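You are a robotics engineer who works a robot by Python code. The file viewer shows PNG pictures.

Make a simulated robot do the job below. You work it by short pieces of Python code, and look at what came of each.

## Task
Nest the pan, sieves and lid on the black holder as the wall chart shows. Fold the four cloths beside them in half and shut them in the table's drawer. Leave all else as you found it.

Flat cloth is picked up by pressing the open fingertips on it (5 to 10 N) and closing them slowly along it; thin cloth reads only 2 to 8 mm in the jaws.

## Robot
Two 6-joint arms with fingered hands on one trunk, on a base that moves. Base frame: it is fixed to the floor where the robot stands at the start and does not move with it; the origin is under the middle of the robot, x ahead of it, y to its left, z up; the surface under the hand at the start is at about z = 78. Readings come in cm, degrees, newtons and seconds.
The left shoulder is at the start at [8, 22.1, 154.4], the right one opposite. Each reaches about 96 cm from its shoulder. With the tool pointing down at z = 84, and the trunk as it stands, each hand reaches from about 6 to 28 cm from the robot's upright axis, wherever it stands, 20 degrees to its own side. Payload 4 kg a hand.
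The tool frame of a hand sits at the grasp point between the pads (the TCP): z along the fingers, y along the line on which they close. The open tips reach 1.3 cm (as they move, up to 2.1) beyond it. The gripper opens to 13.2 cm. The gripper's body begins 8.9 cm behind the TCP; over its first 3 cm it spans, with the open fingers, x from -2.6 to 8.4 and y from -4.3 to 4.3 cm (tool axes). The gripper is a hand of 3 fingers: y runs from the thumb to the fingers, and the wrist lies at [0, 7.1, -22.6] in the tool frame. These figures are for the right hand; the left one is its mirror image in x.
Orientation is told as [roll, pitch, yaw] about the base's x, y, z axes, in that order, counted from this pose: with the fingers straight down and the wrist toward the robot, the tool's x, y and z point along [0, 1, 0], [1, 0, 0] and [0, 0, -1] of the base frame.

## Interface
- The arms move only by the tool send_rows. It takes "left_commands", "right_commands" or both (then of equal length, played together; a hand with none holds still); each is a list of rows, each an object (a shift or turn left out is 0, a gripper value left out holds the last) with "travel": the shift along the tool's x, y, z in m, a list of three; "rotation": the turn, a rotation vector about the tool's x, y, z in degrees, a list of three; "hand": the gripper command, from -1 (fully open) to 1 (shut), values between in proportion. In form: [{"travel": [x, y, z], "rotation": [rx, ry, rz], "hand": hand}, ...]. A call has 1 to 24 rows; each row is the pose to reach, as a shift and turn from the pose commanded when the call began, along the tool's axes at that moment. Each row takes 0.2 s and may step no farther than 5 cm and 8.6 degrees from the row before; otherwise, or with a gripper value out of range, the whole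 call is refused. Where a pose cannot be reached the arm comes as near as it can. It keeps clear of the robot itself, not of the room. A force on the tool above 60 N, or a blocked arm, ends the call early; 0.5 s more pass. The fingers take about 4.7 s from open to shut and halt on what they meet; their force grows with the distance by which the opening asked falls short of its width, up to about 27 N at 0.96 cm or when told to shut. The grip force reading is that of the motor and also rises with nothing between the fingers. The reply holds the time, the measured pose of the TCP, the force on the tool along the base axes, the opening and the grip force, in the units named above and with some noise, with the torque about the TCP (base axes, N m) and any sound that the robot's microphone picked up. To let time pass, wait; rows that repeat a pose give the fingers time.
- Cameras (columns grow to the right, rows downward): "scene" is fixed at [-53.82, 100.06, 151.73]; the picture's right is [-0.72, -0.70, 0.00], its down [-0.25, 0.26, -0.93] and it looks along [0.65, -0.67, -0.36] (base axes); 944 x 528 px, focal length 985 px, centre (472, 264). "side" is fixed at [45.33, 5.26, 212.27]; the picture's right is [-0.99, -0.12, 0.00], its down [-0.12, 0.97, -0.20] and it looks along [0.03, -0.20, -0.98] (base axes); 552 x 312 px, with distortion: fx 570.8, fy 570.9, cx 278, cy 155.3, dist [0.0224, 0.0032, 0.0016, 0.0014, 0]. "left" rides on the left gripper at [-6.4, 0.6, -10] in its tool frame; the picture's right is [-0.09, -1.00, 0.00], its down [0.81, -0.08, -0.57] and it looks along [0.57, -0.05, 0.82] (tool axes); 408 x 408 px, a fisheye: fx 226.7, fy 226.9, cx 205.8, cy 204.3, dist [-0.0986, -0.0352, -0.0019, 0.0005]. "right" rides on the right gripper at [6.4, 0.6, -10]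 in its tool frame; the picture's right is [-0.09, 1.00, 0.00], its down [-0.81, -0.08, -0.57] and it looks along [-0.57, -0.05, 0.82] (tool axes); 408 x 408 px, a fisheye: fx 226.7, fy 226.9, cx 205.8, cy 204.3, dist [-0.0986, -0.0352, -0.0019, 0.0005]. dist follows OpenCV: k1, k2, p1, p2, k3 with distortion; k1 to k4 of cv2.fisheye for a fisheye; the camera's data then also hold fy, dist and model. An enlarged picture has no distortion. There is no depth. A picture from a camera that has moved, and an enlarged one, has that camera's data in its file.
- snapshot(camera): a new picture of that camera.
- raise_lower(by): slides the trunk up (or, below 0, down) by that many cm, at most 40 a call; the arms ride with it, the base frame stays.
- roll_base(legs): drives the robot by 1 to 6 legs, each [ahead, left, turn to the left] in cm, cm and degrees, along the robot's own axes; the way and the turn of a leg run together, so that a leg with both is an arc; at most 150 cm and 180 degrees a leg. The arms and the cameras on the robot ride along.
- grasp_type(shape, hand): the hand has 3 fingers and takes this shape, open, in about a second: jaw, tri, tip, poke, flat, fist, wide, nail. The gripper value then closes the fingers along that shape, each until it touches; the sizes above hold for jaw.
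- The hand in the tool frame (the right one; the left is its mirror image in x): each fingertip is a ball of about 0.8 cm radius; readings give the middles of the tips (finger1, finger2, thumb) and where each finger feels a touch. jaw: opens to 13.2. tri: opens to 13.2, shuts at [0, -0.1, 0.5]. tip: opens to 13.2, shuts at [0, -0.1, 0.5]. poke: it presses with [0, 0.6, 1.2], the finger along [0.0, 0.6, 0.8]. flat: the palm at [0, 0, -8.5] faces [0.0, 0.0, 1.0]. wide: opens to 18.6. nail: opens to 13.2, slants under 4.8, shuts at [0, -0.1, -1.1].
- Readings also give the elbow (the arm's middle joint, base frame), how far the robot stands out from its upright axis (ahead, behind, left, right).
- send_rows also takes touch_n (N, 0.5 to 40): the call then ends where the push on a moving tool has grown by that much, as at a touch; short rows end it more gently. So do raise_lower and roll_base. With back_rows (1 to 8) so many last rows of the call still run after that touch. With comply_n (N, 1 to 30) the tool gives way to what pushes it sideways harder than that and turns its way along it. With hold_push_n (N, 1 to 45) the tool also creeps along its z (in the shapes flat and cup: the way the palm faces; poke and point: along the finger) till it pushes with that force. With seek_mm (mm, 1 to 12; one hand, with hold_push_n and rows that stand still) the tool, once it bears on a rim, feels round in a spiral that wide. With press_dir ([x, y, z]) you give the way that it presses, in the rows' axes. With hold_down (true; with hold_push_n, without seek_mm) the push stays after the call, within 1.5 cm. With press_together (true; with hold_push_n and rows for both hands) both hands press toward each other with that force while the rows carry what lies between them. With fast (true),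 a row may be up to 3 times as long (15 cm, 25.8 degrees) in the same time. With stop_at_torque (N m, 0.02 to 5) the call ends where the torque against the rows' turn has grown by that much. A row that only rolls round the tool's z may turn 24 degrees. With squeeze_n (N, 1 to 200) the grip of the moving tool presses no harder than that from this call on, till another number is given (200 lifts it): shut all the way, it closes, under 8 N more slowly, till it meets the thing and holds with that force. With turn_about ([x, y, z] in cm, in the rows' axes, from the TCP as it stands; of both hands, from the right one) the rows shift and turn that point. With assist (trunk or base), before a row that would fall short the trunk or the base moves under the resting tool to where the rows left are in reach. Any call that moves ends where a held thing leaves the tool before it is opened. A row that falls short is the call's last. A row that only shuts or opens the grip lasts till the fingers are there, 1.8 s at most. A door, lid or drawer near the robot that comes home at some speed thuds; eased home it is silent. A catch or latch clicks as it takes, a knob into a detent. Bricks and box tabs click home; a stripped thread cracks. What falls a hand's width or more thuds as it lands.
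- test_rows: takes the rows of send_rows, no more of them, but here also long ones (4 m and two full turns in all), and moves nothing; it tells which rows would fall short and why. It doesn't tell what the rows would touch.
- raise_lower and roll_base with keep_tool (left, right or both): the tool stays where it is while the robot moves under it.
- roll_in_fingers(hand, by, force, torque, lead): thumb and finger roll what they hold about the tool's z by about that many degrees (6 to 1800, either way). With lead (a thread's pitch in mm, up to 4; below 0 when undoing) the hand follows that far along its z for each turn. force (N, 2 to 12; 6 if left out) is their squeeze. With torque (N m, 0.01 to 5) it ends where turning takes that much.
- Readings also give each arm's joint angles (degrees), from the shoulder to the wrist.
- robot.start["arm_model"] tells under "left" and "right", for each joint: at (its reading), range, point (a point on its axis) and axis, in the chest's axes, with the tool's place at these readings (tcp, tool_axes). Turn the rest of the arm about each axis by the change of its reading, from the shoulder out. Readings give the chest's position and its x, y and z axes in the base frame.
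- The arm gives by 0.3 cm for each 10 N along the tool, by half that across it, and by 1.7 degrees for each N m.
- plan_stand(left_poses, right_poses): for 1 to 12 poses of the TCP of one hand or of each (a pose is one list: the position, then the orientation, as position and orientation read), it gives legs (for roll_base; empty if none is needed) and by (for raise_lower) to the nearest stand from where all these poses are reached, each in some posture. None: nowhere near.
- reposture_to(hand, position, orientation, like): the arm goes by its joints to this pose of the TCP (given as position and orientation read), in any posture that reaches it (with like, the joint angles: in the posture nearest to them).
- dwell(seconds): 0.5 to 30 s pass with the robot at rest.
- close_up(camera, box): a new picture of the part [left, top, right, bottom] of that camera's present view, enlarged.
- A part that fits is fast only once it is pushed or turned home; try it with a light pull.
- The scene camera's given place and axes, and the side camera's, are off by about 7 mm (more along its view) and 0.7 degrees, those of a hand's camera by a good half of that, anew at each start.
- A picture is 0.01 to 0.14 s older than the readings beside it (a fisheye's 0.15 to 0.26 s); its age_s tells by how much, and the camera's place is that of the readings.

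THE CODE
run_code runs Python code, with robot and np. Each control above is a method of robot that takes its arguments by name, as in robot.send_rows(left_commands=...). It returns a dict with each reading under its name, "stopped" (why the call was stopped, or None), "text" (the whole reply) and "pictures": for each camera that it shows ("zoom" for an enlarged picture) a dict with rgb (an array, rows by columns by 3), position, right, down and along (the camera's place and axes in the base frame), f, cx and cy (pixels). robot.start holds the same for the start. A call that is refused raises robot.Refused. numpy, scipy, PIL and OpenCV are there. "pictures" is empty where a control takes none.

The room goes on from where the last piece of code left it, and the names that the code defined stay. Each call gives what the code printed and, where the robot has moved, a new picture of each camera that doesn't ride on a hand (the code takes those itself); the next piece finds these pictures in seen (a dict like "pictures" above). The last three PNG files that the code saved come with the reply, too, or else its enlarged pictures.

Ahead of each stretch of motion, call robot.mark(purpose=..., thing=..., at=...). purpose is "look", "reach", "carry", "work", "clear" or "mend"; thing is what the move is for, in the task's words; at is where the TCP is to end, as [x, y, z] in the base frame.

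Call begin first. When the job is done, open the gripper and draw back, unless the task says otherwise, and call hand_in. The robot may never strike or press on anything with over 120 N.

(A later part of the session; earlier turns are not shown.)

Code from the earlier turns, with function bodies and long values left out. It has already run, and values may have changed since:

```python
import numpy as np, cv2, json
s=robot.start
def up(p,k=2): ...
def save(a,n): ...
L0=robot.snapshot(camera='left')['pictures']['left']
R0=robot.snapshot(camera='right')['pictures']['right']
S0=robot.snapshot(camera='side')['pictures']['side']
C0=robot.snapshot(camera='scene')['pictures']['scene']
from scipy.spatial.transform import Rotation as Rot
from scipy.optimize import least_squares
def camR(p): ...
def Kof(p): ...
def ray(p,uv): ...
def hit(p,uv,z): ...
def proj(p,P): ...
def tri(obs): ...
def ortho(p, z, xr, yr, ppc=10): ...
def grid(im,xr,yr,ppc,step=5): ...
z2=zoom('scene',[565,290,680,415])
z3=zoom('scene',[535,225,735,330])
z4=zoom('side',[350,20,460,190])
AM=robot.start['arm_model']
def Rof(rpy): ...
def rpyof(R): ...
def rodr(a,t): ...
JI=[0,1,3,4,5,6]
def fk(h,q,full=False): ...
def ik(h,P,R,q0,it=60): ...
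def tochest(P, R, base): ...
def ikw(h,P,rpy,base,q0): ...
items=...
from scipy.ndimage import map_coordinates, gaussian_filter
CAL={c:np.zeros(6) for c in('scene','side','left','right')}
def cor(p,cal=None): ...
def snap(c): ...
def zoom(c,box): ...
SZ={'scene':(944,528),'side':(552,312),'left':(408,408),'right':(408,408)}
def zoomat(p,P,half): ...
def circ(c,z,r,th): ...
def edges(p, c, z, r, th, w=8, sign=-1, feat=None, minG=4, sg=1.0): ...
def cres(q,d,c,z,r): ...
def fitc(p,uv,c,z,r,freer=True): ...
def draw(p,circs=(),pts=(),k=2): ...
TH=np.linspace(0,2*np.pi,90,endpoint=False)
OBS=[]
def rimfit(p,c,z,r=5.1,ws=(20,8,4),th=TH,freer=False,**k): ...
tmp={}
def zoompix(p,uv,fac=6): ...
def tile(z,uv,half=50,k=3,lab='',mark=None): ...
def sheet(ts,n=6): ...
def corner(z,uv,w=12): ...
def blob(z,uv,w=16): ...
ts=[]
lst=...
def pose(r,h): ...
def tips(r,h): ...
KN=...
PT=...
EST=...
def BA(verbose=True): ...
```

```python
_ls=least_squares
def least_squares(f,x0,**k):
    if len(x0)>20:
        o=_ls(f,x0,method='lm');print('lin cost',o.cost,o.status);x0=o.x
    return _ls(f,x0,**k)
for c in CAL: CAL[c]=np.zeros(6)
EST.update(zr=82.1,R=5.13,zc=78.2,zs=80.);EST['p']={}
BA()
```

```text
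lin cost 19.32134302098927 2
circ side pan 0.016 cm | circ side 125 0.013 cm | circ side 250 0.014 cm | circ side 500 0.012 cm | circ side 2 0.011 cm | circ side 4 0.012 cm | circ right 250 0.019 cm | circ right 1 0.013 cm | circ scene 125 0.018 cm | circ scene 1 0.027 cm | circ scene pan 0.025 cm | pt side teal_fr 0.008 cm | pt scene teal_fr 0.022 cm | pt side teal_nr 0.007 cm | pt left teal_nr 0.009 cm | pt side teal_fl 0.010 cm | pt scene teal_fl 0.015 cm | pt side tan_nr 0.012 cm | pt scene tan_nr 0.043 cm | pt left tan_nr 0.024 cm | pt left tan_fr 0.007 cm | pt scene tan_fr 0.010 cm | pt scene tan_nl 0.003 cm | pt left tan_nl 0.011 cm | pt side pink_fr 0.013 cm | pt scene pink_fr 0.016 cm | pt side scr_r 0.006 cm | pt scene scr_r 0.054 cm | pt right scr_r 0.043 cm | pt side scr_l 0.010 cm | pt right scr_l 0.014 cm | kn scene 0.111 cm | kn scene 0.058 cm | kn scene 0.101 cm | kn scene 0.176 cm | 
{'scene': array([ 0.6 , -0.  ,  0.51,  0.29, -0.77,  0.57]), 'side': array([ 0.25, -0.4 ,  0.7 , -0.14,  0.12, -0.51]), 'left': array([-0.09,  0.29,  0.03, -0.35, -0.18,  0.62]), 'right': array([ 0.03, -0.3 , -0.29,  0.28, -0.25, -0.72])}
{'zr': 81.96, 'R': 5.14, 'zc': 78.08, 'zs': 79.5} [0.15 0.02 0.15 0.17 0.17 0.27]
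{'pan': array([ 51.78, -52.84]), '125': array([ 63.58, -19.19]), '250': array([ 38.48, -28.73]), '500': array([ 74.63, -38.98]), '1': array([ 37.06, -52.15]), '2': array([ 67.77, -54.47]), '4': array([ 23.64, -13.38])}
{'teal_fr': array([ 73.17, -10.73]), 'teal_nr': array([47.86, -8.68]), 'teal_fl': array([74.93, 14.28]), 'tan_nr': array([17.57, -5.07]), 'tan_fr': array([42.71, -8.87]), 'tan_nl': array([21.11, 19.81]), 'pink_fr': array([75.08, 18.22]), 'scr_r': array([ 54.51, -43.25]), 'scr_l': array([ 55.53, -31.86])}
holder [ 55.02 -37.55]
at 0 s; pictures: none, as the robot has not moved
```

```python
def least_squares(f,x0,loss=None,f_scale=1.,**k):
    o=_ls(f,x0,method='lm')
    if loss:
        if len(x0)<20: o.x=np.array(x0,float)
        for it in range(8 if len(x0)<20 else 2):
            r=f(o.x);fs=max(f_scale,np.median(np.abs(r))) 
            w=1/np.sqrt(1+(r/fs)**2) if loss=='cauchy' else (1+(r/fs)**2)**-.25
            o=_ls(lambda x:f(x)*w,o.x,method='lm')
        o.fun=f(o.x)
    return o
Sc=cor(S0);Cc=cor(C0);Rc=cor(R0);Lc=cor(L0)
ZT=77.9
def px(a,k): return (np.array(a,float)+.5)/k-.5
print('table front',hit(Sc,px([(1331,88),(1250,540),(1200,840)],3),ZT))
print('table right',hit(Sc,px([(920,4)],3),ZT))
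print('table back',hit(Sc,px([(478,5),(210,930)],3),ZT), hit(Cc,px([(275,692),(930,503)],2),ZT))
print('table left',hit(Cc,px([(308,962),(400,1054)],2),ZT))
print('chart br',tri([(Sc,px((399,262),3)),(Cc,px((877,498),2))]),'chart bl',tri([(Sc,px((243,782),3)),(Cc,px((512,603),2))]))
print('tray l',tri([(Sc,px((124,905),3)),(Cc,px((447,290),2))]))
z4['cam']='side'
print('handle',tri([(cor(z4),px((905,853),3)),(Cc,px((1413,888),2))]))
xr=(-10,100);yr=(-80,70)
a=ortho(Sc,ZT,xr,yr,8);b=ortho(Cc,ZT,xr,yr,8)
a=np.where(a.sum(2,keepdims=True)>0,a,b)
save(grid(a,xr,yr,8,10),'a.png')
za=zoom('left',[270,220,408,380]);zb=zoom('left',[110,300,330,400]);save(np.hstack([up(za),up(zb)]),'b.png')
zc=zoom('scene',[130,400,800,528]);save(up(zc,2),'c.png')
```

```text
table front [[ 10.97 -59.73  77.9 ]
 [ 14.34 -20.43  77.9 ]
 [ 16.17   3.34  77.9 ]]
table right [[ 46.16 -62.55  77.9 ]]
table back [[ 83.26 -57.24  77.9 ]
 [ 89.92  20.03  77.9 ]] [[ 91.13  31.4   77.9 ]
 [ 84.12 -40.03  77.9 ]]
table left [[52.88 49.48 77.9 ]
 [39.97 50.47 77.9 ]]
chart br (array([ 85.09, -33.26,  79.99]), [0.06, 0.06]) chart bl (array([89.13,  8.91, 79.8 ]), [0.03, 0.03])
tray l (array([ 84.12,  15.79, 111.19]), [0.09, 0.09])
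handle (array([ 12.65, -23.1 ,  69.63]), [0.83, 0.83])
at 0 s; pictures: a.png, b.png, c.png
```

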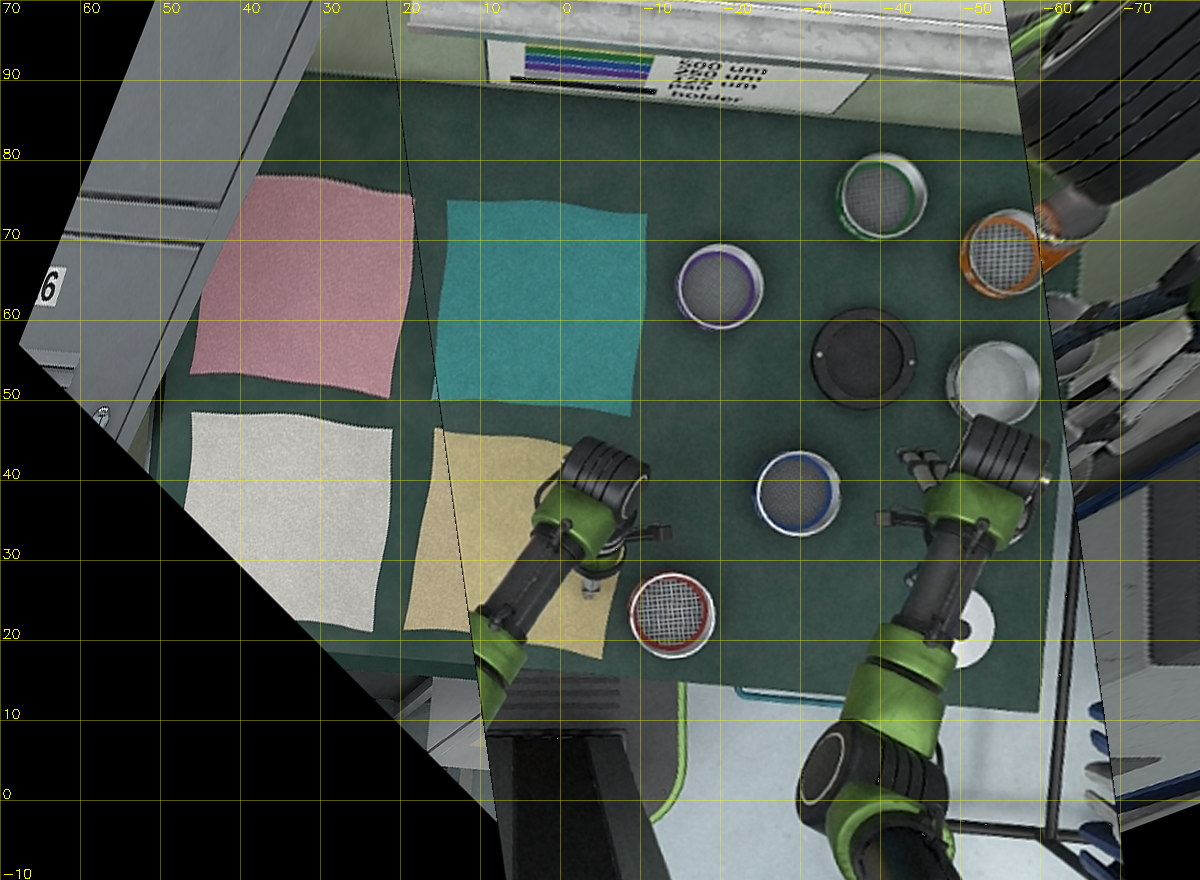

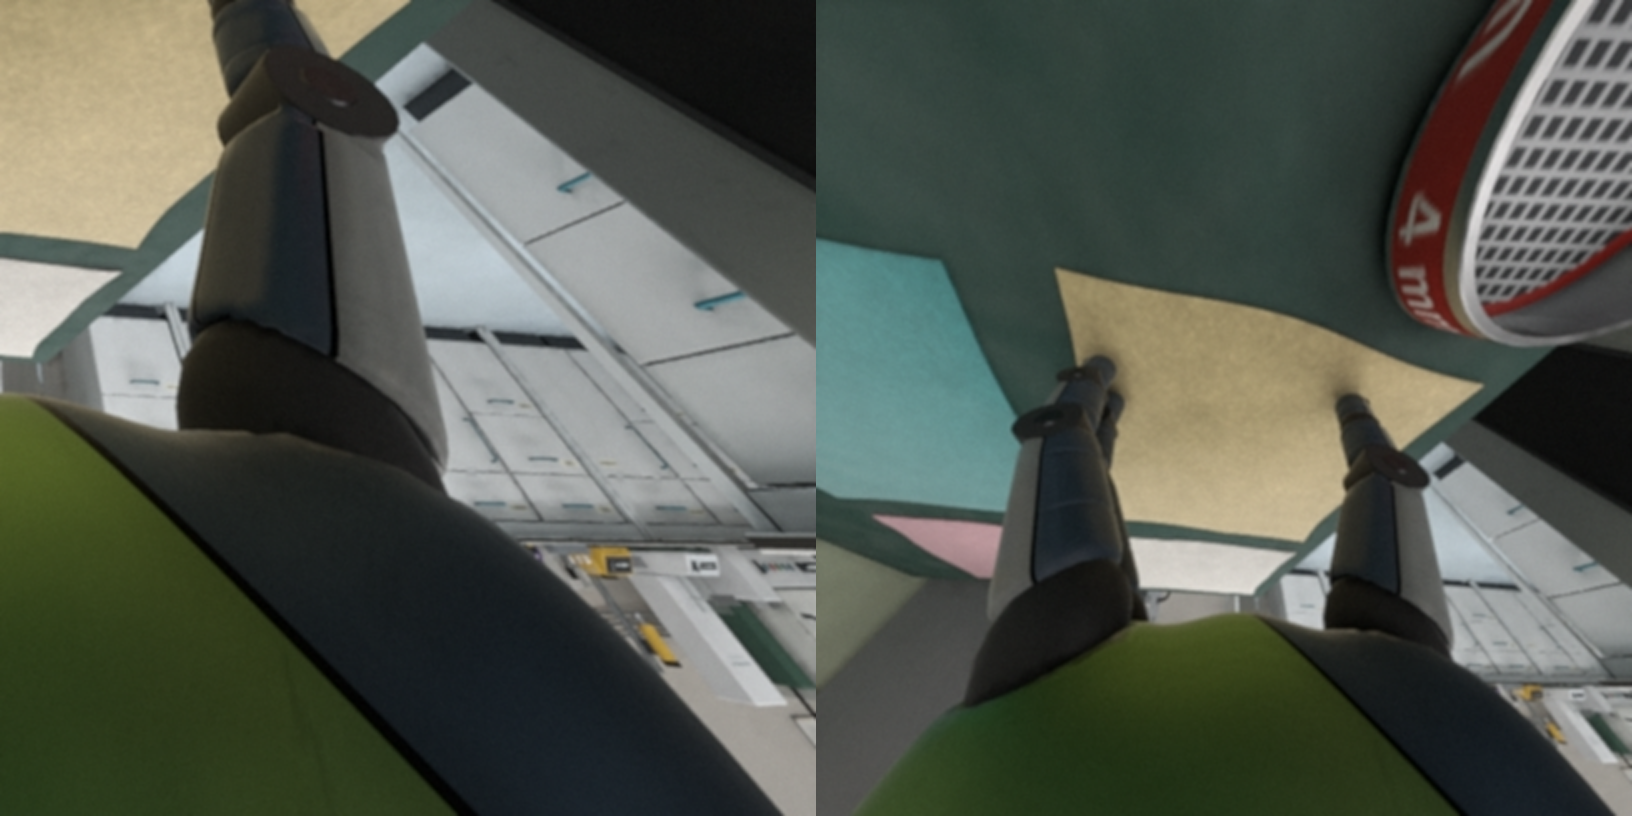

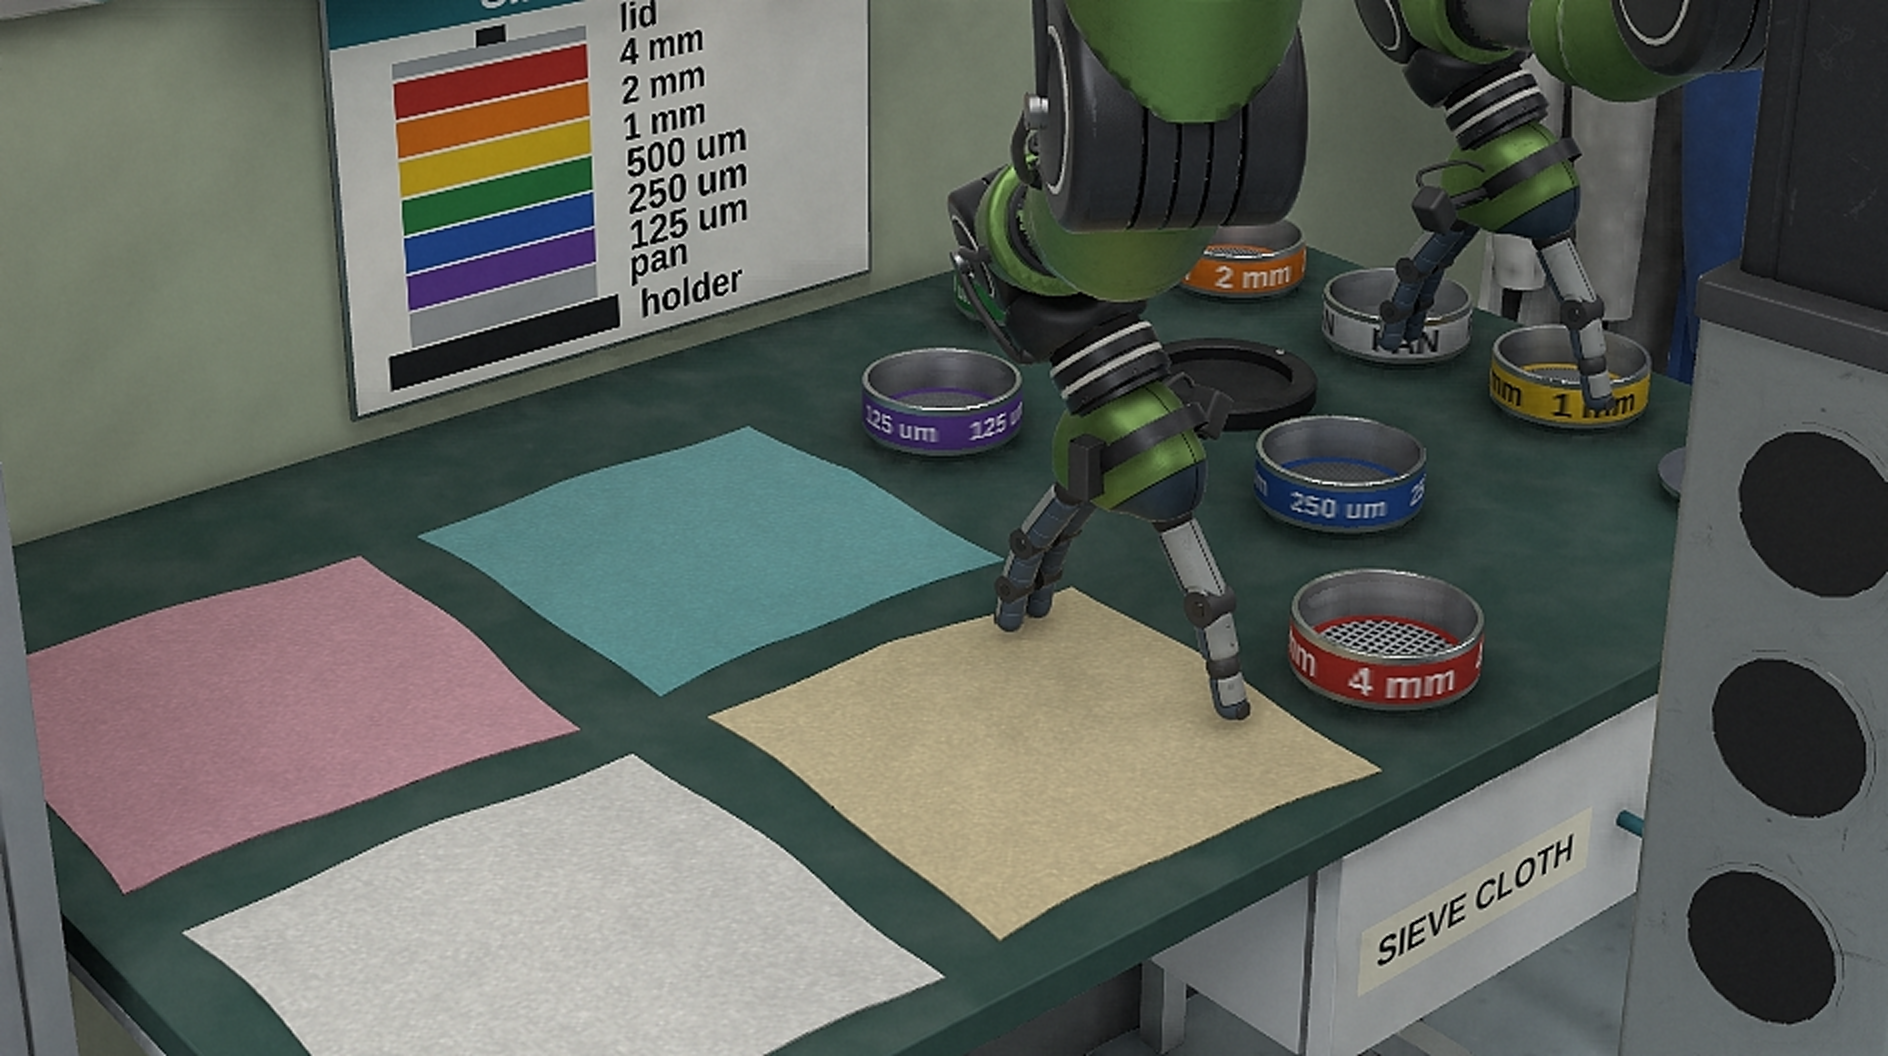

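```python
def ik(h,P,R,q0,it=80):
    q=np.array(q0,float)
    for _ in range(it):
        p,r,pts,axs=fk(h,q,True)
        e=np.r_[P-p,30*Rot.from_matrix(R@r.T).as_rotvec()]
        if np.linalg.norm(e)<.01:break
        J=np.vstack([np.cross(axs,p-pts).T,30*axs.T])
        dq=J.T@np.linalg.solve(J@J.T+2.0*np.eye(6),e)
        dq*=min(1,.2/np.abs(dq).max())
        q[JI]+=np.degrees(dq);q[3]=max(q[3],5)
    rg=np.array(AM[h]['range'])[JI]
    mar=np.minimum(q[JI]-rg[:,0],rg[:,1]-q[JI])
    return q,np.linalg.norm(e),mar.min()
HC=(EST['p']['scr_l']+EST['p']['scr_r'])/2
pts={n:(*c,80) for n,c in EST['c'].items()};pts['lid']=(21,-49.3,80);pts['h80']=(*HC,80.5);pts['h92']=(*HC,92);pts['h100']=(*HC,100);pts['h107']=(*HC,107)
for cz in (140,137,134):
  print('chest',cz,'   ',list(range(75,166,15)))
  for n,P in pts.items():
    q=np.array([20,20,0,70,-50,-70,-100.]);o=[]
    for yaw in range(75,166,15):
        q,e,m=ikw('right',P,(0,0,yaw),(0,0,0,cz),q);o.append('%4d'%m if e<.1 else '   x')
        if yaw==120: qq=q.copy()
    print('%7s'%n,''.join(o),qq.round())
# locker edge
for uv in [(310,1050),(180,10)]:
    d=ray(Cc,px(uv,2))[0];o=Cc['position']
    print([ (o+d*(y-o[1])/d[1]).round(1) for y in (52,55,58)])
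```

```text
chest 140     [75, 90, 105, 120, 135, 150, 165]
    pan   33  42  43  26   6 -15 -35 [  31.   15.    0.   78.  -21.  -58. -146.]
    125   17  23  31  39  47  36  17 [ -10.   24.    0.   64.  -38.  -76. -105.]
    250   10  19  29  34  33  18  -3 [   1.  -17.    0.  112.  -35.  -75. -118.]
    500    x   x   x   x   x   x   x [  10.   57.    0.    5.  -45.  -42. -101.]
      1   33  43  30  11  -9 -30 -48 [  43.   -5.    0.  101.  -13.  -59. -160.]
      2    x   x   x   x   6   x-285 [  25.   51.    0.   16.  -36.  -38. -122.]
      4  -10  -4   2  11  20  23  21 [ -50.  -29.    0.  121.  -38. -104.  -75.]
    lid   32  30   9 -14 -37 -56 -71 [  65.  -23.    0.  117.    4.  -54. -187.]
    h80   20  29  37  44  27   8 -12 [  12.   10.    0.   85.  -31.  -69. -128.]
    h92    6  14  22  30  20   4 -11 [  12.   13.    0.  101.  -29.  -85. -137.]
   h100   -2   5  12  19  16   2 -11 [  12.   17.    0.  109.  -29.  -96. -143.]
   h107   -8  -1   4   9  12   1 -10 [  12.   24.    0.  113.  -30. -105. -148.]
chest 137     [75, 90, 105, 120, 135, 150, 165]
    pan   29  37  40  24   5 -14 -34 [  31.   14.    0.   83.  -20.  -63. -148.]
    125   12  19  27  35  43  33  15 [ -10.   24.    0.   69.  -38.  -80. -108.]
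    250    6  15  25  29  28  17  -4 [   1.  -17.    0.  117.  -34.  -79. -121.]
    500    x   x   x   x   x   x-281 [  10.   59.    0.    6.  -43.  -45. -104.]
      1   29  38  28  10  -9 -28 -46 [  43.   -4.    0.  106.  -12.  -63. -161.]
      2    x   x   x   x-279-278-279 [   7.  416.    0.    5.  -99. -135.   75.]
      4  -15  -8  -1   7  17  17  16 [ -50.  -30.    0.  126.  -39. -108.  -78.]
    lid   27  26   8 -14 -35 -53 -68 [  65.  -23.    0.  122.    4.  -59. -186.]
    h80   16  25  33  41  25   7 -12 [  12.   10.    0.   90.  -30.  -73. -130.]
    h92    3  11  19  25  18   4 -11 [  12.   14.    0.  104.  -28.  -89. -139.]
   h100   -5   2   9  15  14   2 -10 [  12.   20.    0.  111.  -29. -100. -145.]
   h107  -11  -4   1   6   9   0 -10 [  12.   27.    0.  114.  -30. -109. -151.]
chest 134     [75, 90, 105, 120, 135, 150, 165]
    pan   25  33  38  22   4 -14 -32 [  31.   15.    0.   88.  -19.  -67. -150.]
    125    7  15  23  31  39  31  14 [ -10.   24.    0.   75.  -37.  -84. -111.]
    250    2  12  21  25  23  15  -4 [   1.  -16.    0.  122.  -33.  -83. -124.]
    500    x   x   x   x-281-279-278 [  -5.  412.    0.   16.  -99. -133.   88.]
      1   25  34  26   9  -9 -27 -44 [  43.   -4.    0.  110.  -12.  -68. -163.]
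      2    x   x   x-279-277-276-276 [ 25. 404.   0.  41. -27. -53. 225.]
      4  -19 -13  -5   3  13  12  11 [ -50.  -29.    0.  131.  -40. -112.  -82.]
    lid   23  21   6 -13 -34 -51 -65 [  65.  -22.    0.  126.    4.  -64. -186.]
    h80   12  21  29  37  23   6 -12 [  12.   11.    0.   94.  -29.  -77. -133.]
    h92    0   7  15  21  17   3 -11 [  12.   16.    0.  107.  -28.  -93. -142.]
   h100   -7   0   5  11  13   1 -10 [  12.   23.    0.  113.  -29. -104. -148.]
   h107  -13  -7  -1   2   5   0 -10 [  12.   30.    0.  115.  -31. -113. -153.]
[array([48.8, 52. , 74.4]), array([42.4, 55. , 79.3]), array([35.9, 58. , 84.3])]
[array([ 48. ,  52. , 139.4]), array([ 41.6,  55. , 140.3]), array([ 35.1,  58. , 141.1])]
at 0 s; pictures: none, as the robot has not moved
```

```python
def ik0(P,yaw,base,h='right'):
    q=np.array([15,25,0,70,-35,-65,-120.]) if h=='right' else np.array([-15,25,0,70,35,-65,120.])
    return ikw(h,P,(0,0,yaw),base,q)
for bx in (0,3):
 for cz in (140,138,136,134,132):
  o=''
  for n in ('500','2','h100','h107','4'):
    o+=' | '+n+':'
    for yaw in (120,128,136,144):
        q,e,m=ik0(pts[n],yaw,(bx,0,0,cz));o+='%4d'%m if e<.1 else '   x'
  print(bx,cz,o)
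```

```text
0 140  | 500:   x   x   x   x | 2:   x   x  15   7 | h100:  19  21  15   8 | h107:   9  12  11   5 | 4:  11  16  21  23
0 138  | 500:   x   x   x  19 | 2:  21  26  19   5 | h100:  16  19  14   7 | h107:   7   9  10   5 | 4:   8  13  19  20
0 136  | 500:   x  19  26  27 | 2:  32  28  16   4 | h100:  13  16  13   6 | h107:   4   6   8   4 | 4:   6  11  16  16
0 134  | 500:  23  30  34  24 | 2:  37  26  15   3 | h100:  11  13  12   6 | h107:   2   4   5   3 | 4:   3   8  13  13
0 132  | 500:  32  37  33  22 | 2:  35  24  13   2 | h100:   8  10  11   5 | h107:   0   1   2   2 | 4:   0   5  11  10
3 140  | 500:  19  27  32  27 | 2:  34  28  16   2 | h100:  17  20  14   7 | h107:   8  10  10   4 | 4:   7  12  17  22
3 138  | 500:  31  36  36  25 | 2:  37  26  14   2 | h100:  14  17  13   6 | h107:   5   7   9   3 | 4:   5   9  14  18
3 136  | 500:  38  42  33  23 | 2:  35  24  13   1 | h100:  12  14  12   5 | h107:   2   4   6   3 | 4:   2   7  12  15
3 134  | 500:  44  41  31  21 | 2:  32  22  12   0 | h100:   9  11  11   4 | h107:   0   1   3   2 | 4:   0   4   9  12
3 132  | 500:  48  39  30  20 | 2:  31  21  11   0 | h100:   6   8   9   4 | h107:  -2   0   0   1 | 4:  -2   1   7   8
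at 0 s; pictures: none, as the robot has not moved
```

```python
from scipy.interpolate import PchipInterpolator
ST={'r':s};GR={'left':-1.,'right':-1.}
def cur(h): return pose(ST['r'],h)
def basenow():
    r=ST['r'];c=r['chest position'];return (c[0],c[1],r['robot x, y, heading'][2],c[2])
def hv(w,full=13.2): return float(np.clip(1-2*w/full,-1,1))
def show(r,hs=('left','right')):
    o='t %.1f stop=%s'%(r['time_s'],r['stopped'])
    for h in hs: o+='\n %s %s %s F%s T%s w%.2f g%.1f q%s'%(h[0],r[h+'_position'],r[h+'_orientation'],r[h+'_contact_force'],r[h+'_ft_torque'],r[h+'_width'],r[h+'_grasp_force'],np.round(r[h+'_joint angles']).astype(int).tolist())
    known=('time_s','left_','right_','trunk travel','robot x','stands out','chest ')
    ex=[l for l in r['text'].split('\n') if not l.startswith(known) or 'touch' in l or 'mean' in l]
    print(o,'\n  chest',r['chest position'],r['robot x, y, heading'],ex)
def upd(r,hs=('left','right'),quiet=False):
    ST['r']=r
    if not quiet: show(r,hs)
    return r
def smooth(W,rad=4.,N=400):
    # polyline through W (n x d; first three = position) with rounded corners; returns dense samples
    W=np.array(W,float);out=[W[0]]
    for i in range(1,len(W)-1):
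        la=np.linalg.norm((W[i]-W[i-1])[:3]);lb=np.linalg.norm((W[i+1]-W[i])[:3])
        rr=rad[i-1] if np.ndim(rad) else rad
        fa=min(.5,rr/max(la,1e-6));fb=min(.5,rr/max(lb,1e-6))
        a=W[i]+(W[i-1]-W[i])*fa;b=W[i]+(W[i+1]-W[i])*fb
        out+=list(np.linspace(out[-1],a,60)[1:])
        for t in np.linspace(0,1,40)[1:]: out.append((1-t)**2*a+2*t*(1-t)*W[i]+t*t*b)
    out+=list(np.linspace(out[-1],W[-1],60)[1:]);return np.array(out)
def start7(h):
    r=ST['r'];return np.r_[r[h+'_position'],r[h+'_orientation'],GR[h]]
def dense(h,wps,rad=4.,s0=None):
    # waypoints: (x,y,z,roll,pitch,yaw,hand); yaw is unwrapped by the caller
    w0=start7(h) if s0 is None else np.array(s0,float);wps=np.array(wps,float)
    w0[5]+=360*np.round((wps[0][5]-w0[5])/360)
    return smooth(np.vstack([w0,wps]),rad)
def cost(D,v,w):
    d=np.diff(D,axis=0);return np.maximum.reduce([np.linalg.norm(d[:,:3],axis=1)/v,np.linalg.norm(d[:,3:6],axis=1)/w,np.abs(d[:,6])/.09,np.full(len(d),1e-6)])
def sample(D,n=None,v=4.,w=8.,ease=True):
    c=np.r_[0,np.cumsum(cost(D,v,w))]
    if n is None: n=max(1,int(np.ceil(c[-1]+(1.2 if ease and c[-1]>1.5 else 0))))
    wt=np.ones(n)
    if ease and n>=4: wt[0]=.55;wt[-1]=.4;wt[-2]=.85
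    t=np.cumsum(wt)/wt.sum()*c[-1]
    return np.array([np.interp(t,c,D[:,k]) for k in range(7)]).T
def torows(h,S,ref=None):
    P0,R0_=cur(h) if ref is None else ref
    return [{'travel':[float(x) for x in R0_.T@(w[:3]-P0)/100],'rotation':[float(x) for x in Rot.from_matrix(R0_.T@Rof(w[3:6])).as_rotvec(degrees=True)],'hand':float(np.clip(w[6],-1,1))} for w in S]
def chk(h,S,base=None,q=None,pr=True):
    q=np.array(ST['r'][h+'_joint angles'],float) if q is None else q;o=[]
    for w in S:
        q,e,m=ikw(h,w[:3],w[3:6],base or basenow(),q);o.append(int(round(m)) if e<.1 else 'x')
    if pr: print(h,'margins',o,q.round())
    return q
def plan(left=None,right=None,rad=4.,v=4.,w=8.,n=None,ease=True):
    D={h:dense(h,x,rad) for h,x in(('left',left),('right',right)) if x is not None}
    if n is None: n=max(len(sample(d,None,v,w,ease)) for d in D.values())
    return {h:sample(d,n,v,w,ease) for h,d in D.items()}
def run(S,quiet=False,**k):
    n=len(next(iter(S.values())));parts=int(np.ceil(n/24));idx=np.array_split(np.arange(n),parts)
    for ix in idx:
        r=robot.send_rows(**{h+'_commands':torows(h,x[ix]) for h,x in S.items()},**k)
        for h,x in S.items(): GR[h]=float(x[ix][-1][6])
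        upd(r,tuple(S),quiet or (ix is not idx[-1] and not r['stopped']))
        if r['stopped']: break
    return r
def test(S): print(robot.test_rows(**{h+'_commands':torows(h,x[:24]) for h,x in S.items()})['text'])
cp=EST['c']['pan']
S1=plan(left=[(34.5,-1,83.5,0,0,-25,-1),(37,8,86,0,0,-85,-1),(40,18,93,0,0,-135,-1)],right=[(38,-43,86.5,0,0,25,-1),(cp[0],cp[1],89,0,0,120,-1)])
for h in S1: q=chk(h,S1[h]);chk(h,S1[h][-1:],(0.27,-.15,0,135.4),q)
test(S1)
```

```text
left margins [11, 7, 3, 0, -2, -3, -3, -2, -1, 2, 4, 7, 11, 16, 21, 26, 32, 36, 39] [ -18.  -15.    0.  108.  -36.  -76. -113.]
left margins [11] [ -19.   -7.    0.  135.  -36. -104. -133.]
right margins [1, 3, 5, 8, 11, 14, 18, 22, 26, 30, 35, 39, 44, 48, 53, 49, 42, 34, 31] [  31.   15.    0.   68.  -24.  -49. -141.]
right margins [18] [  31.   17.    0.   98.  -18.  -79. -154.]
left hand would fall short: row 5, 6, 7, 8, 9, 10, 11, 12 (row 5: joint 5 at its end (1 is at the shoulder); short by 0.9 cm and 5.0 degrees; another posture of the arm reaches the last pose; with assist the robot looks for a place from which the rows are in reach)
left fingertips at the last pose, as now bent (base frame): [[33.8, 13.7, 92.5], [35.5, 12.0, 92.5], [45.2, 23.4, 92.6]]
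right fingertips at the last pose, as now bent (base frame): [[46.9, -46.9, 88.6], [49.0, -45.8, 88.6], [55.4, -59.3, 88.7]]
at 0 s; pictures: scene, side
```

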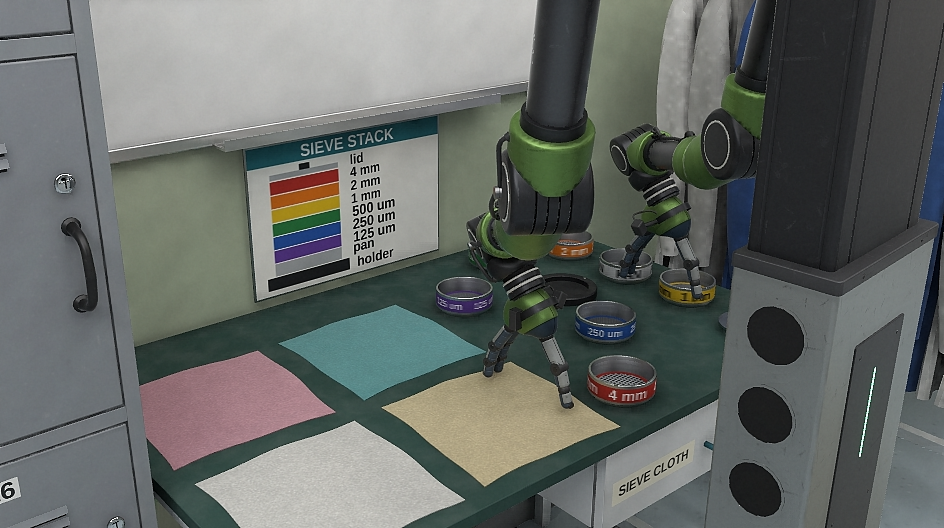

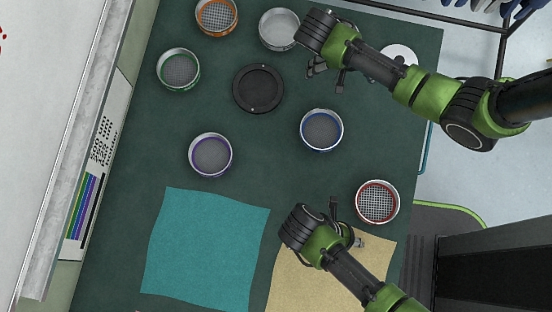

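```python
S1=plan(left=[(38,-2,82.5,0,0,-18,-1),(45,6,84,0,0,-75,-1),(46,18,90,0,0,-135,-1)],right=[(38,-43,86.5,0,0,25,-1),(cp[0],cp[1],89,0,0,120,-1)])
for h in S1: q=chk(h,S1[h]);chk(h,S1[h][-1:],(0.27,-.15,0,135.4),q)
t=robot.test_rows(**{h+'_commands':torows(h,x) for h,x in S1.items()})['text'];print(t)
if 'fall short' not in t:
    robot.mark(purpose='reach',thing='pan',at=[float(cp[0]),float(cp[1]),80.6])
    run(S1)
    R1=snap('right');L1=snap('left');save(np.hstack([up(L1),up(R1)]),'a.png')
```

```text
left margins [12, 8, 5, 4, 3, 3, 4, 5, 7, 9, 12, 15, 18, 22, 27, 32, 37, 42, 44] [ -15.   -6.    0.   95.  -36.  -71. -113.]
left margins [17] [ -15.   -1.    0.  123.  -34.  -98. -132.]
right margins [1, 3, 5, 8, 11, 14, 18, 22, 26, 30, 35, 39, 44, 48, 53, 49, 42, 34, 31] [  31.   15.    0.   68.  -24.  -49. -141.]
right margins [18] [  31.   17.    0.   98.  -18.  -79. -154.]
every row is in reach
left fingertips at the last pose, as now bent (base frame): [[39.8, 13.7, 89.5], [41.5, 12.0, 89.5], [51.2, 23.4, 89.6]]
right fingertips at the last pose, as now bent (base frame): [[46.9, -46.9, 88.6], [49.0, -45.8, 88.6], [55.4, -59.3, 88.7]]
t 5.0 stop=None
 l [45.97, 18.05, 90.02] [0.0, -0.1, -135.1] F[0.7, -0.2, -0.2] T[0.04, 0.09, 0.0] w13.18 g0.1 q[-15, -6, 0, 96, -36, -71, -113]
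 r [51.66, -52.77, 89.13] [0.0, -0.1, 119.9] F[-0.5, -0.3, -0.2] T[0.04, -0.09, 0.0] w13.18 g0.1 q[32, 15, 0, 69, -24, -50, -142] 
  chest [0.3, -0.12, 154.44] [0.11, 0.0, -0.1] ["left joints allow a turn about the tool's z of: [40.0, -70.0]", "right joints allow a turn about the tool's z of: [100.0, -20.0]"]
at 5 s; pictures: scene, side, a.png
```

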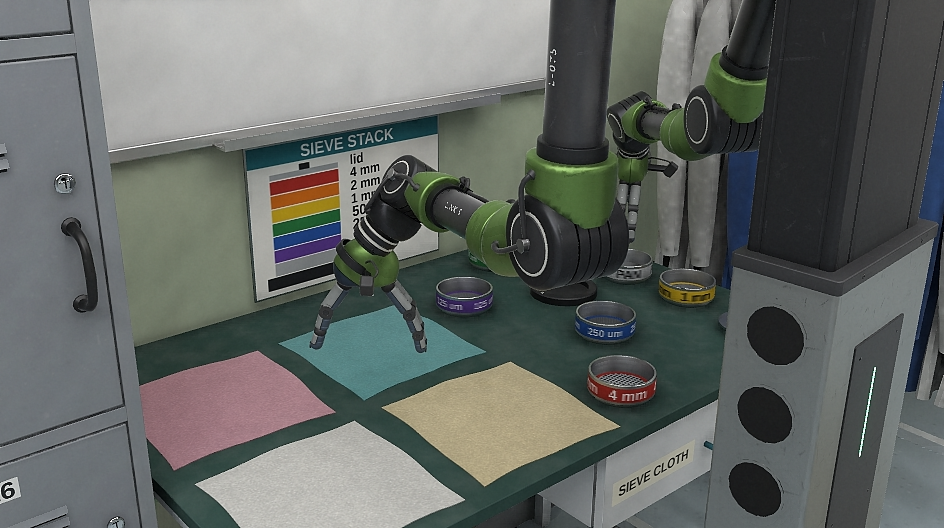

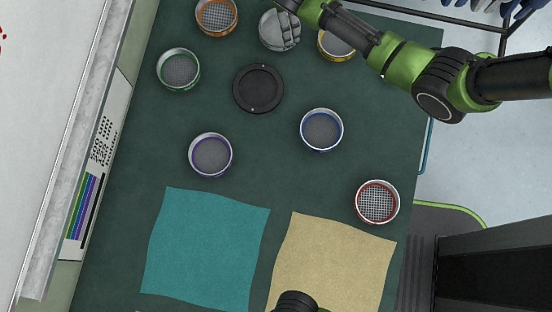

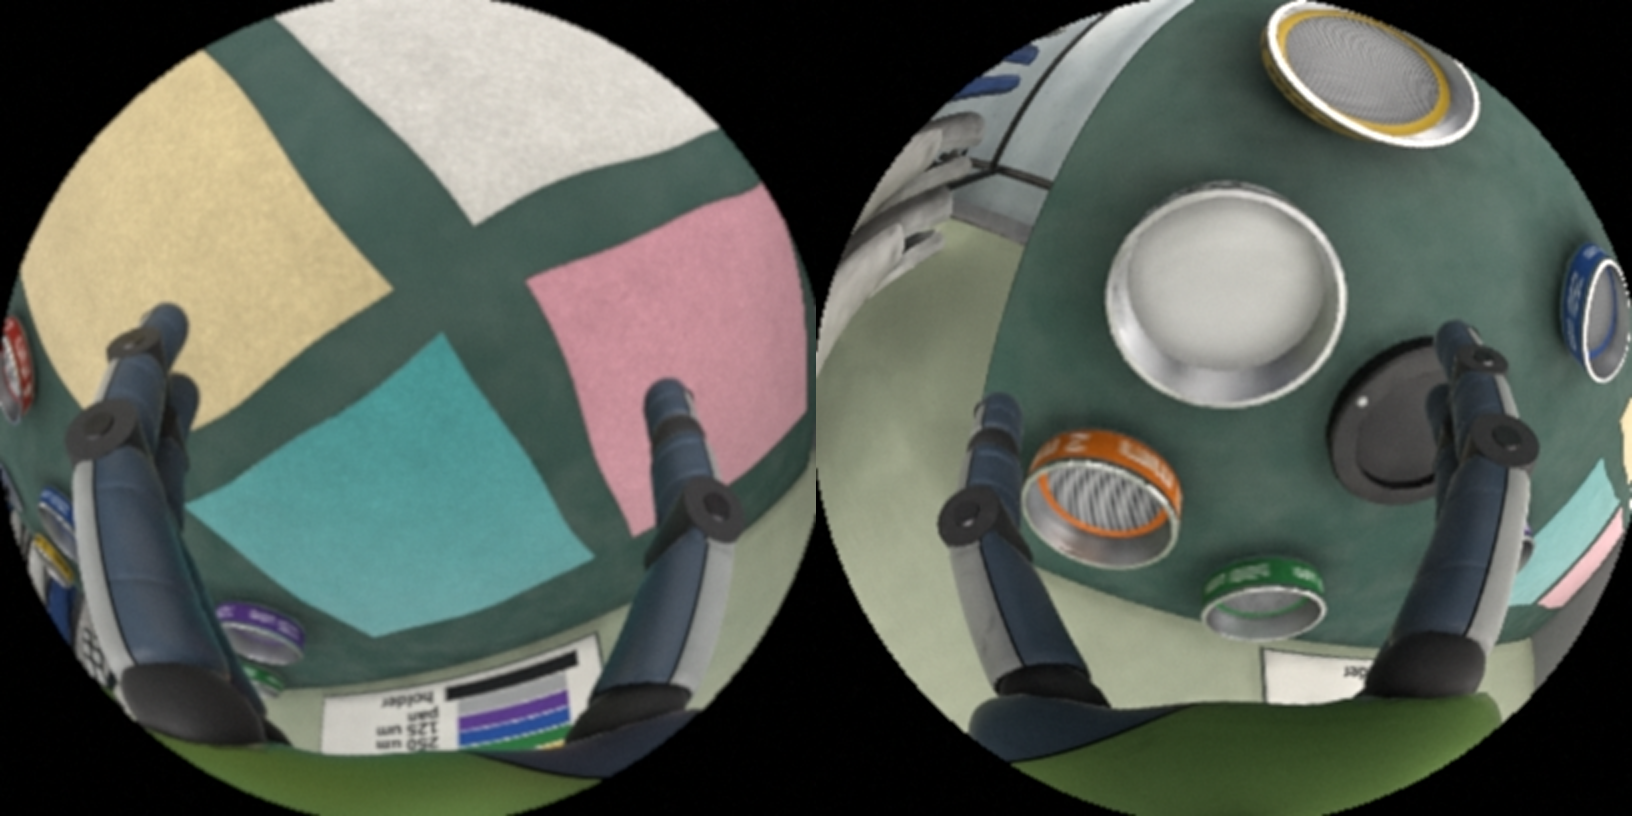

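```python
def addrim(p,n,half=None,ws=(10,4,3),th=TH,add=True):
    z=p if half is None else zoomat(p,[*EST['c'][n],EST['zr']],half)
    c,r,uv,m=rimfit(z,EST['c'][n],EST['zr'],EST['R'],ws=ws,th=th)
    print(n,p['cam'],'off',c-EST['c'][n],'med',round(m,2),len(uv))
    if add: OBS.append((z,n,uv))
    return draw(z,[(c,EST['zr'],EST['R'])],uv,1)
def addpt(p,n,uv=None):
    if uv is None: uv=proj(cor(p),[*EST['p'][n],EST['zs'] if n.startswith('scr') else EST['zc']])[0]
    z,u=zoompix(p,uv);u2=blob(z,u,25) if n.startswith('scr') else corner(z,corner(z,u,20),10)
    PT.append((z,n,u2));return tile(z,u,45,3,n+' '+p['cam'],u2)
ims=[addrim(R1,'pan',75),addrim(R1,'1',70),addrim(R1,'2',55),addrim(R1,'500',45)]
save(np.hstack(ims),'a.png')
S1p=snap('side');C1p=snap('scene')
ts=[addpt(R1,'scr_r'),addpt(L1,'teal_fr'),addpt(L1,'teal_fl'),addpt(L1,'teal_nr'),addpt(L1,'pink_fr'),addpt(S1p,'tan_fr'),addpt(C1p,'teal_nr'),
 addpt(L1,'tan_fl',(393/2,290/2)),addpt(C1p,'tan_fl',(764/2,816/2)),addpt(L1,'teal_nl',(442/2,333/2)),addpt(C1p,'teal_nl',(730/2,798/2)),
 addpt(L1,'pink_nr',(527/2,279/2)),addpt(C1p,'pink_nr',(670/2,823/2)),addpt(L1,'white_fr',(476/2,226/2)),addpt(C1p,'white_fr',(709/2,843/2)),
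 addpt(C1p,'white_fl',(390/2,968/2)),addpt(C1p,'white_nr',(930/2,998/2)),addpt(C1p,'pink_nl',(348/2,938/2))]
save(sheet(ts),'b.png')
BA()
```

```text
pan right off [-0.06  0.37] med 0.21 90
1 right off [-0.12  0.4 ] med 0.15 72
2 right off [-0.04  0.36] med 0.64 75
500 right off [-0.09  0.39] med 0.22 81
circ side pan 0.017 cm | circ side 125 0.013 cm | circ side 250 0.014 cm | circ side 500 0.013 cm | circ side 2 0.011 cm | circ side 4 0.011 cm | circ right 250 0.019 cm | circ right 1 0.014 cm | circ scene 125 0.020 cm | circ scene 1 0.027 cm | circ scene pan 0.027 cm | circ right pan 0.009 cm | circ right 1 0.011 cm | circ right 2 0.027 cm | circ right 500 0.032 cm | pt side teal_fr 0.014 cm | pt scene teal_fr 0.038 cm | pt side teal_nr 0.010 cm | pt left teal_nr 0.005 cm | pt side teal_fl 0.007 cm | pt scene teal_fl 0.019 cm | pt side tan_nr 0.021 cm | pt scene tan_nr 0.033 cm | pt left tan_nr 0.017 cm | pt left tan_fr 0.013 cm | pt scene tan_fr 0.014 cm | pt scene tan_nl 0.006 cm | pt left tan_nl 0.011 cm | pt side pink_fr 0.016 cm | pt scene pink_fr 0.025 cm | pt side scr_r 0.009 cm | pt scene scr_r 0.027 cm | pt right scr_r 0.058 cm | pt side scr_l 0.011 cm | pt right scr_l 0.014 cm | pt right scr_r 0.046 cm | pt left teal_fr 0.026 cm | pt left teal_fl 0.022 cm | pt left teal_nr 0.062 cm | pt left pink_fr 0.018 cm | pt side tan_fr 0.018 cm | pt scene teal_nr 0.011 cm | pt left tan_fl 0.005 cm | pt scene tan_fl 0.007 cm | pt left teal_nl 0.008 cm | pt scene teal_nl 0.013 cm | pt left pink_nr 0.009 cm | pt scene pink_nr 0.016 cm | pt left white_fr 0.001 cm | pt scene white_fr 0.001 cm | pt scene white_fl 0.000 cm | pt scene white_nr 0.000 cm | pt scene pink_nl 0.000 cm | kn scene 0.079 cm | kn scene 0.089 cm | kn scene 0.110 cm | kn scene 0.197 cm | 
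{'scene': array([ 0.6 , -0.15,  0.4 , -0.11, -0.81,  0.91]), 'side': array([ 0.31, -0.42,  0.45, -0.15,  0.04, -0.23]), 'left': array([-0.09,  0.65, -0.05, -0.28, -0.06,  0.61]), 'right': array([-0.02, -0.25, -0.6 ,  0.14, -0.36, -0.84])}
{'zr': 82.05, 'R': 5.13, 'zc': 78.16, 'zs': 79.62} [0.09 0.01 0.09 0.1  0.03 0.03]
{'pan': array([ 51.58, -52.67]), '125': array([ 63.5 , -19.19]), '250': array([ 38.41, -28.58]), '500': array([ 74.42, -38.97]), '1': array([ 36.88, -51.88]), '2': array([ 67.51, -54.37]), '4': array([ 23.7 , -13.21])}
{'teal_fr': array([ 73.11, -10.8 ]), 'teal_nr': array([47.88, -8.63]), 'teal_fl': array([74.98, 14.14]), 'tan_nr': array([17.66, -4.92]), 'tan_fr': array([42.7 , -8.81]), 'tan_nl': array([21.27, 19.84]), 'pink_fr': array([75.15, 18.07]), 'scr_r': array([ 54.35, -43.11]), 'scr_l': array([ 55.4 , -31.77]), 'tan_fl': array([46.27, 15.96]), 'teal_nl': array([49.67, 16.34]), 'pink_nr': array([49.98, 21.53]), 'white_fr': array([46.14, 21.17]), 'white_fl': array([48.4 , 46.11]), 'white_nr': array([20.91, 23.77]), 'pink_nl': array([53.03, 46.4 ])}
holder [ 54.88 -37.44]
at 5 s; pictures: a.png, b.png
```

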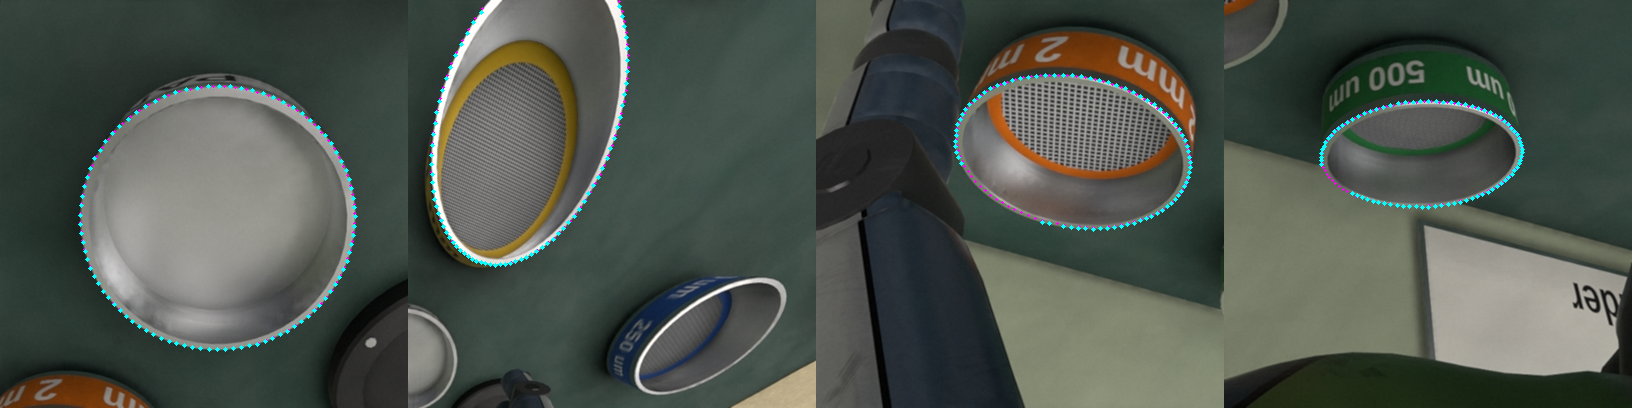

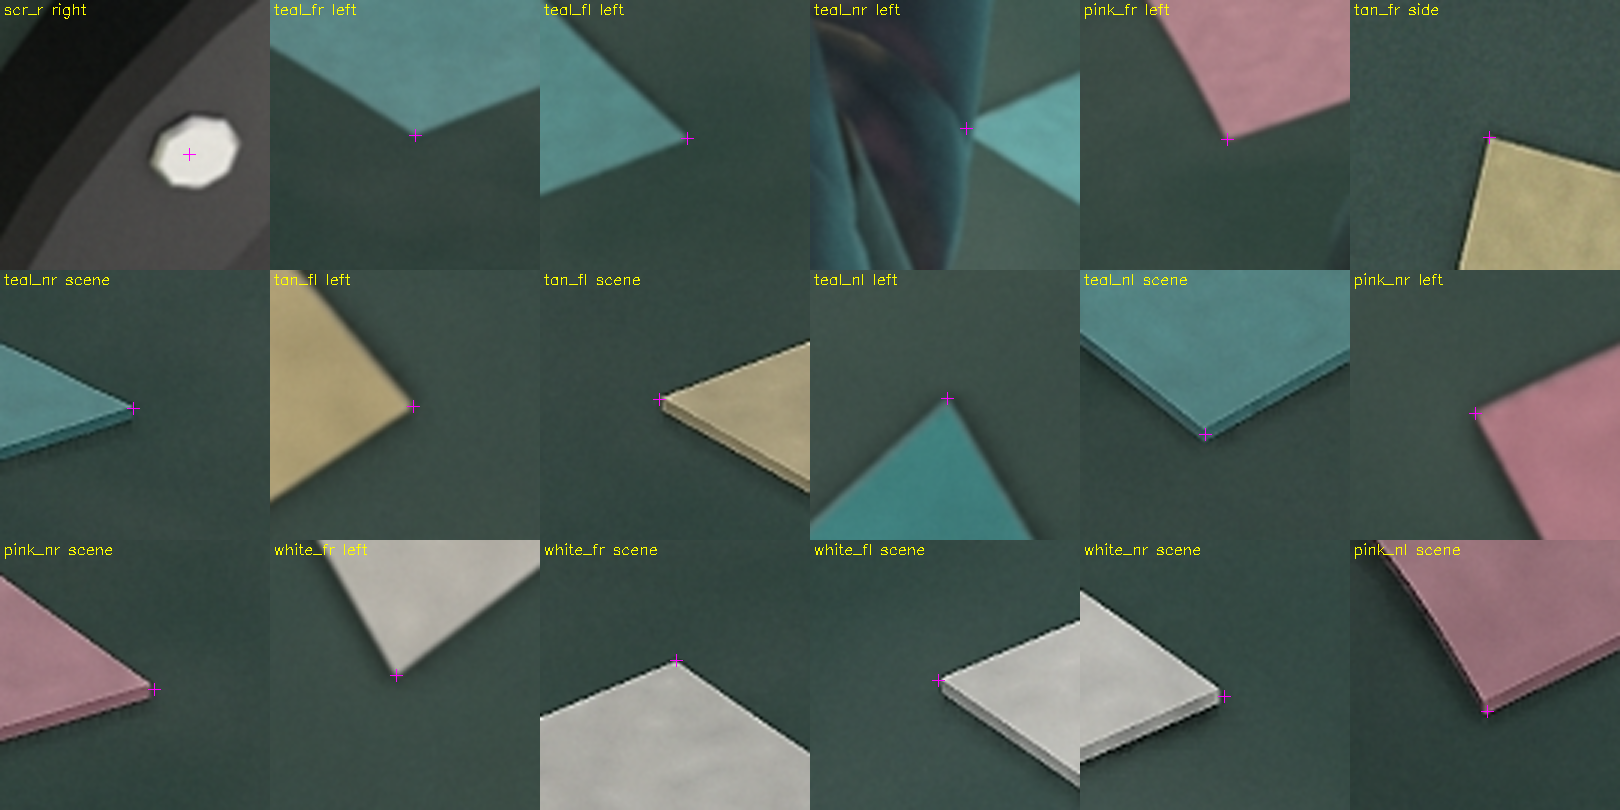

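```python
zh=zoomat(S1p,[*HC,79.5],32)
HC=(EST['p']['scr_l']+EST['p']['scr_r'])/2
th=np.radians(np.linspace(-150,-10,40))
c,r,uv,m=rimfit(zh,HC,79.55,4.85,ws=(8,4,3),th=th,freer=True,sign=1,minG=1.5);print('holder inner',c,r,m,len(uv))
save(draw(zh,[(HC,79.55,4.85),(HC,79.55,6.4)],[],3),'a.png')
upd(robot.raise_lower(by=-19,keep_tool='both'))
cp=EST['c']['pan']
S=plan(right=[(cp[0],cp[1],86,0,0,120,-1),(cp[0],cp[1],81.4,0,0,120,-1)],v=2.5,rad=1)
chk('right',S['right']);r=run(S)
R2=snap('right');save(up(R2),'b.png')
addrim(R2,'pan',None,ws=(5,3,2),add=False);
```

```text
holder inner [ 54.86 -37.38] 4.791310514059928 0.023004183118266068 40
t 8.5 stop=None
 l [45.95, 18.09, 90.03] [0.0, -0.1, -135.1] F[0.1, -0.1, 0.3] T[0.02, 0.02, 0.0] w13.18 g0.1 q[-15, -1, 0, 123, -34, -98, -132]
 r [51.69, -52.72, 89.19] [0.0, -0.1, 119.9] F[0.0, 0.2, -0.2] T[-0.06, -0.02, -0.01] w13.18 g0.1 q[32, 17, 0, 99, -18, -80, -154] 
  chest [0.28, -0.11, 135.42] [0.11, 0.0, -0.1] []
right margins [19, 20, 21, 22, 22] [  31.   14.    0.   89.  -19.  -68. -150.]
t 9.9 stop=None
 r [51.55, -52.68, 81.33] [0.0, 0.1, 119.9] F[-0.6, -0.1, 0.0] T[0.02, -0.11, 0.05] w13.18 g0.1 q[32, 14, 0, 90, -19, -68, -150] 
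  chest [0.26, -0.1, 135.42] [0.11, 0.0, -0.1] ["right joints allow a turn about the tool's z of: [90.0, -10.0]"]
pan right off [ 0.   -0.09] med 0.53 89
at 10 s; pictures: scene, side, a.png, b.png
```

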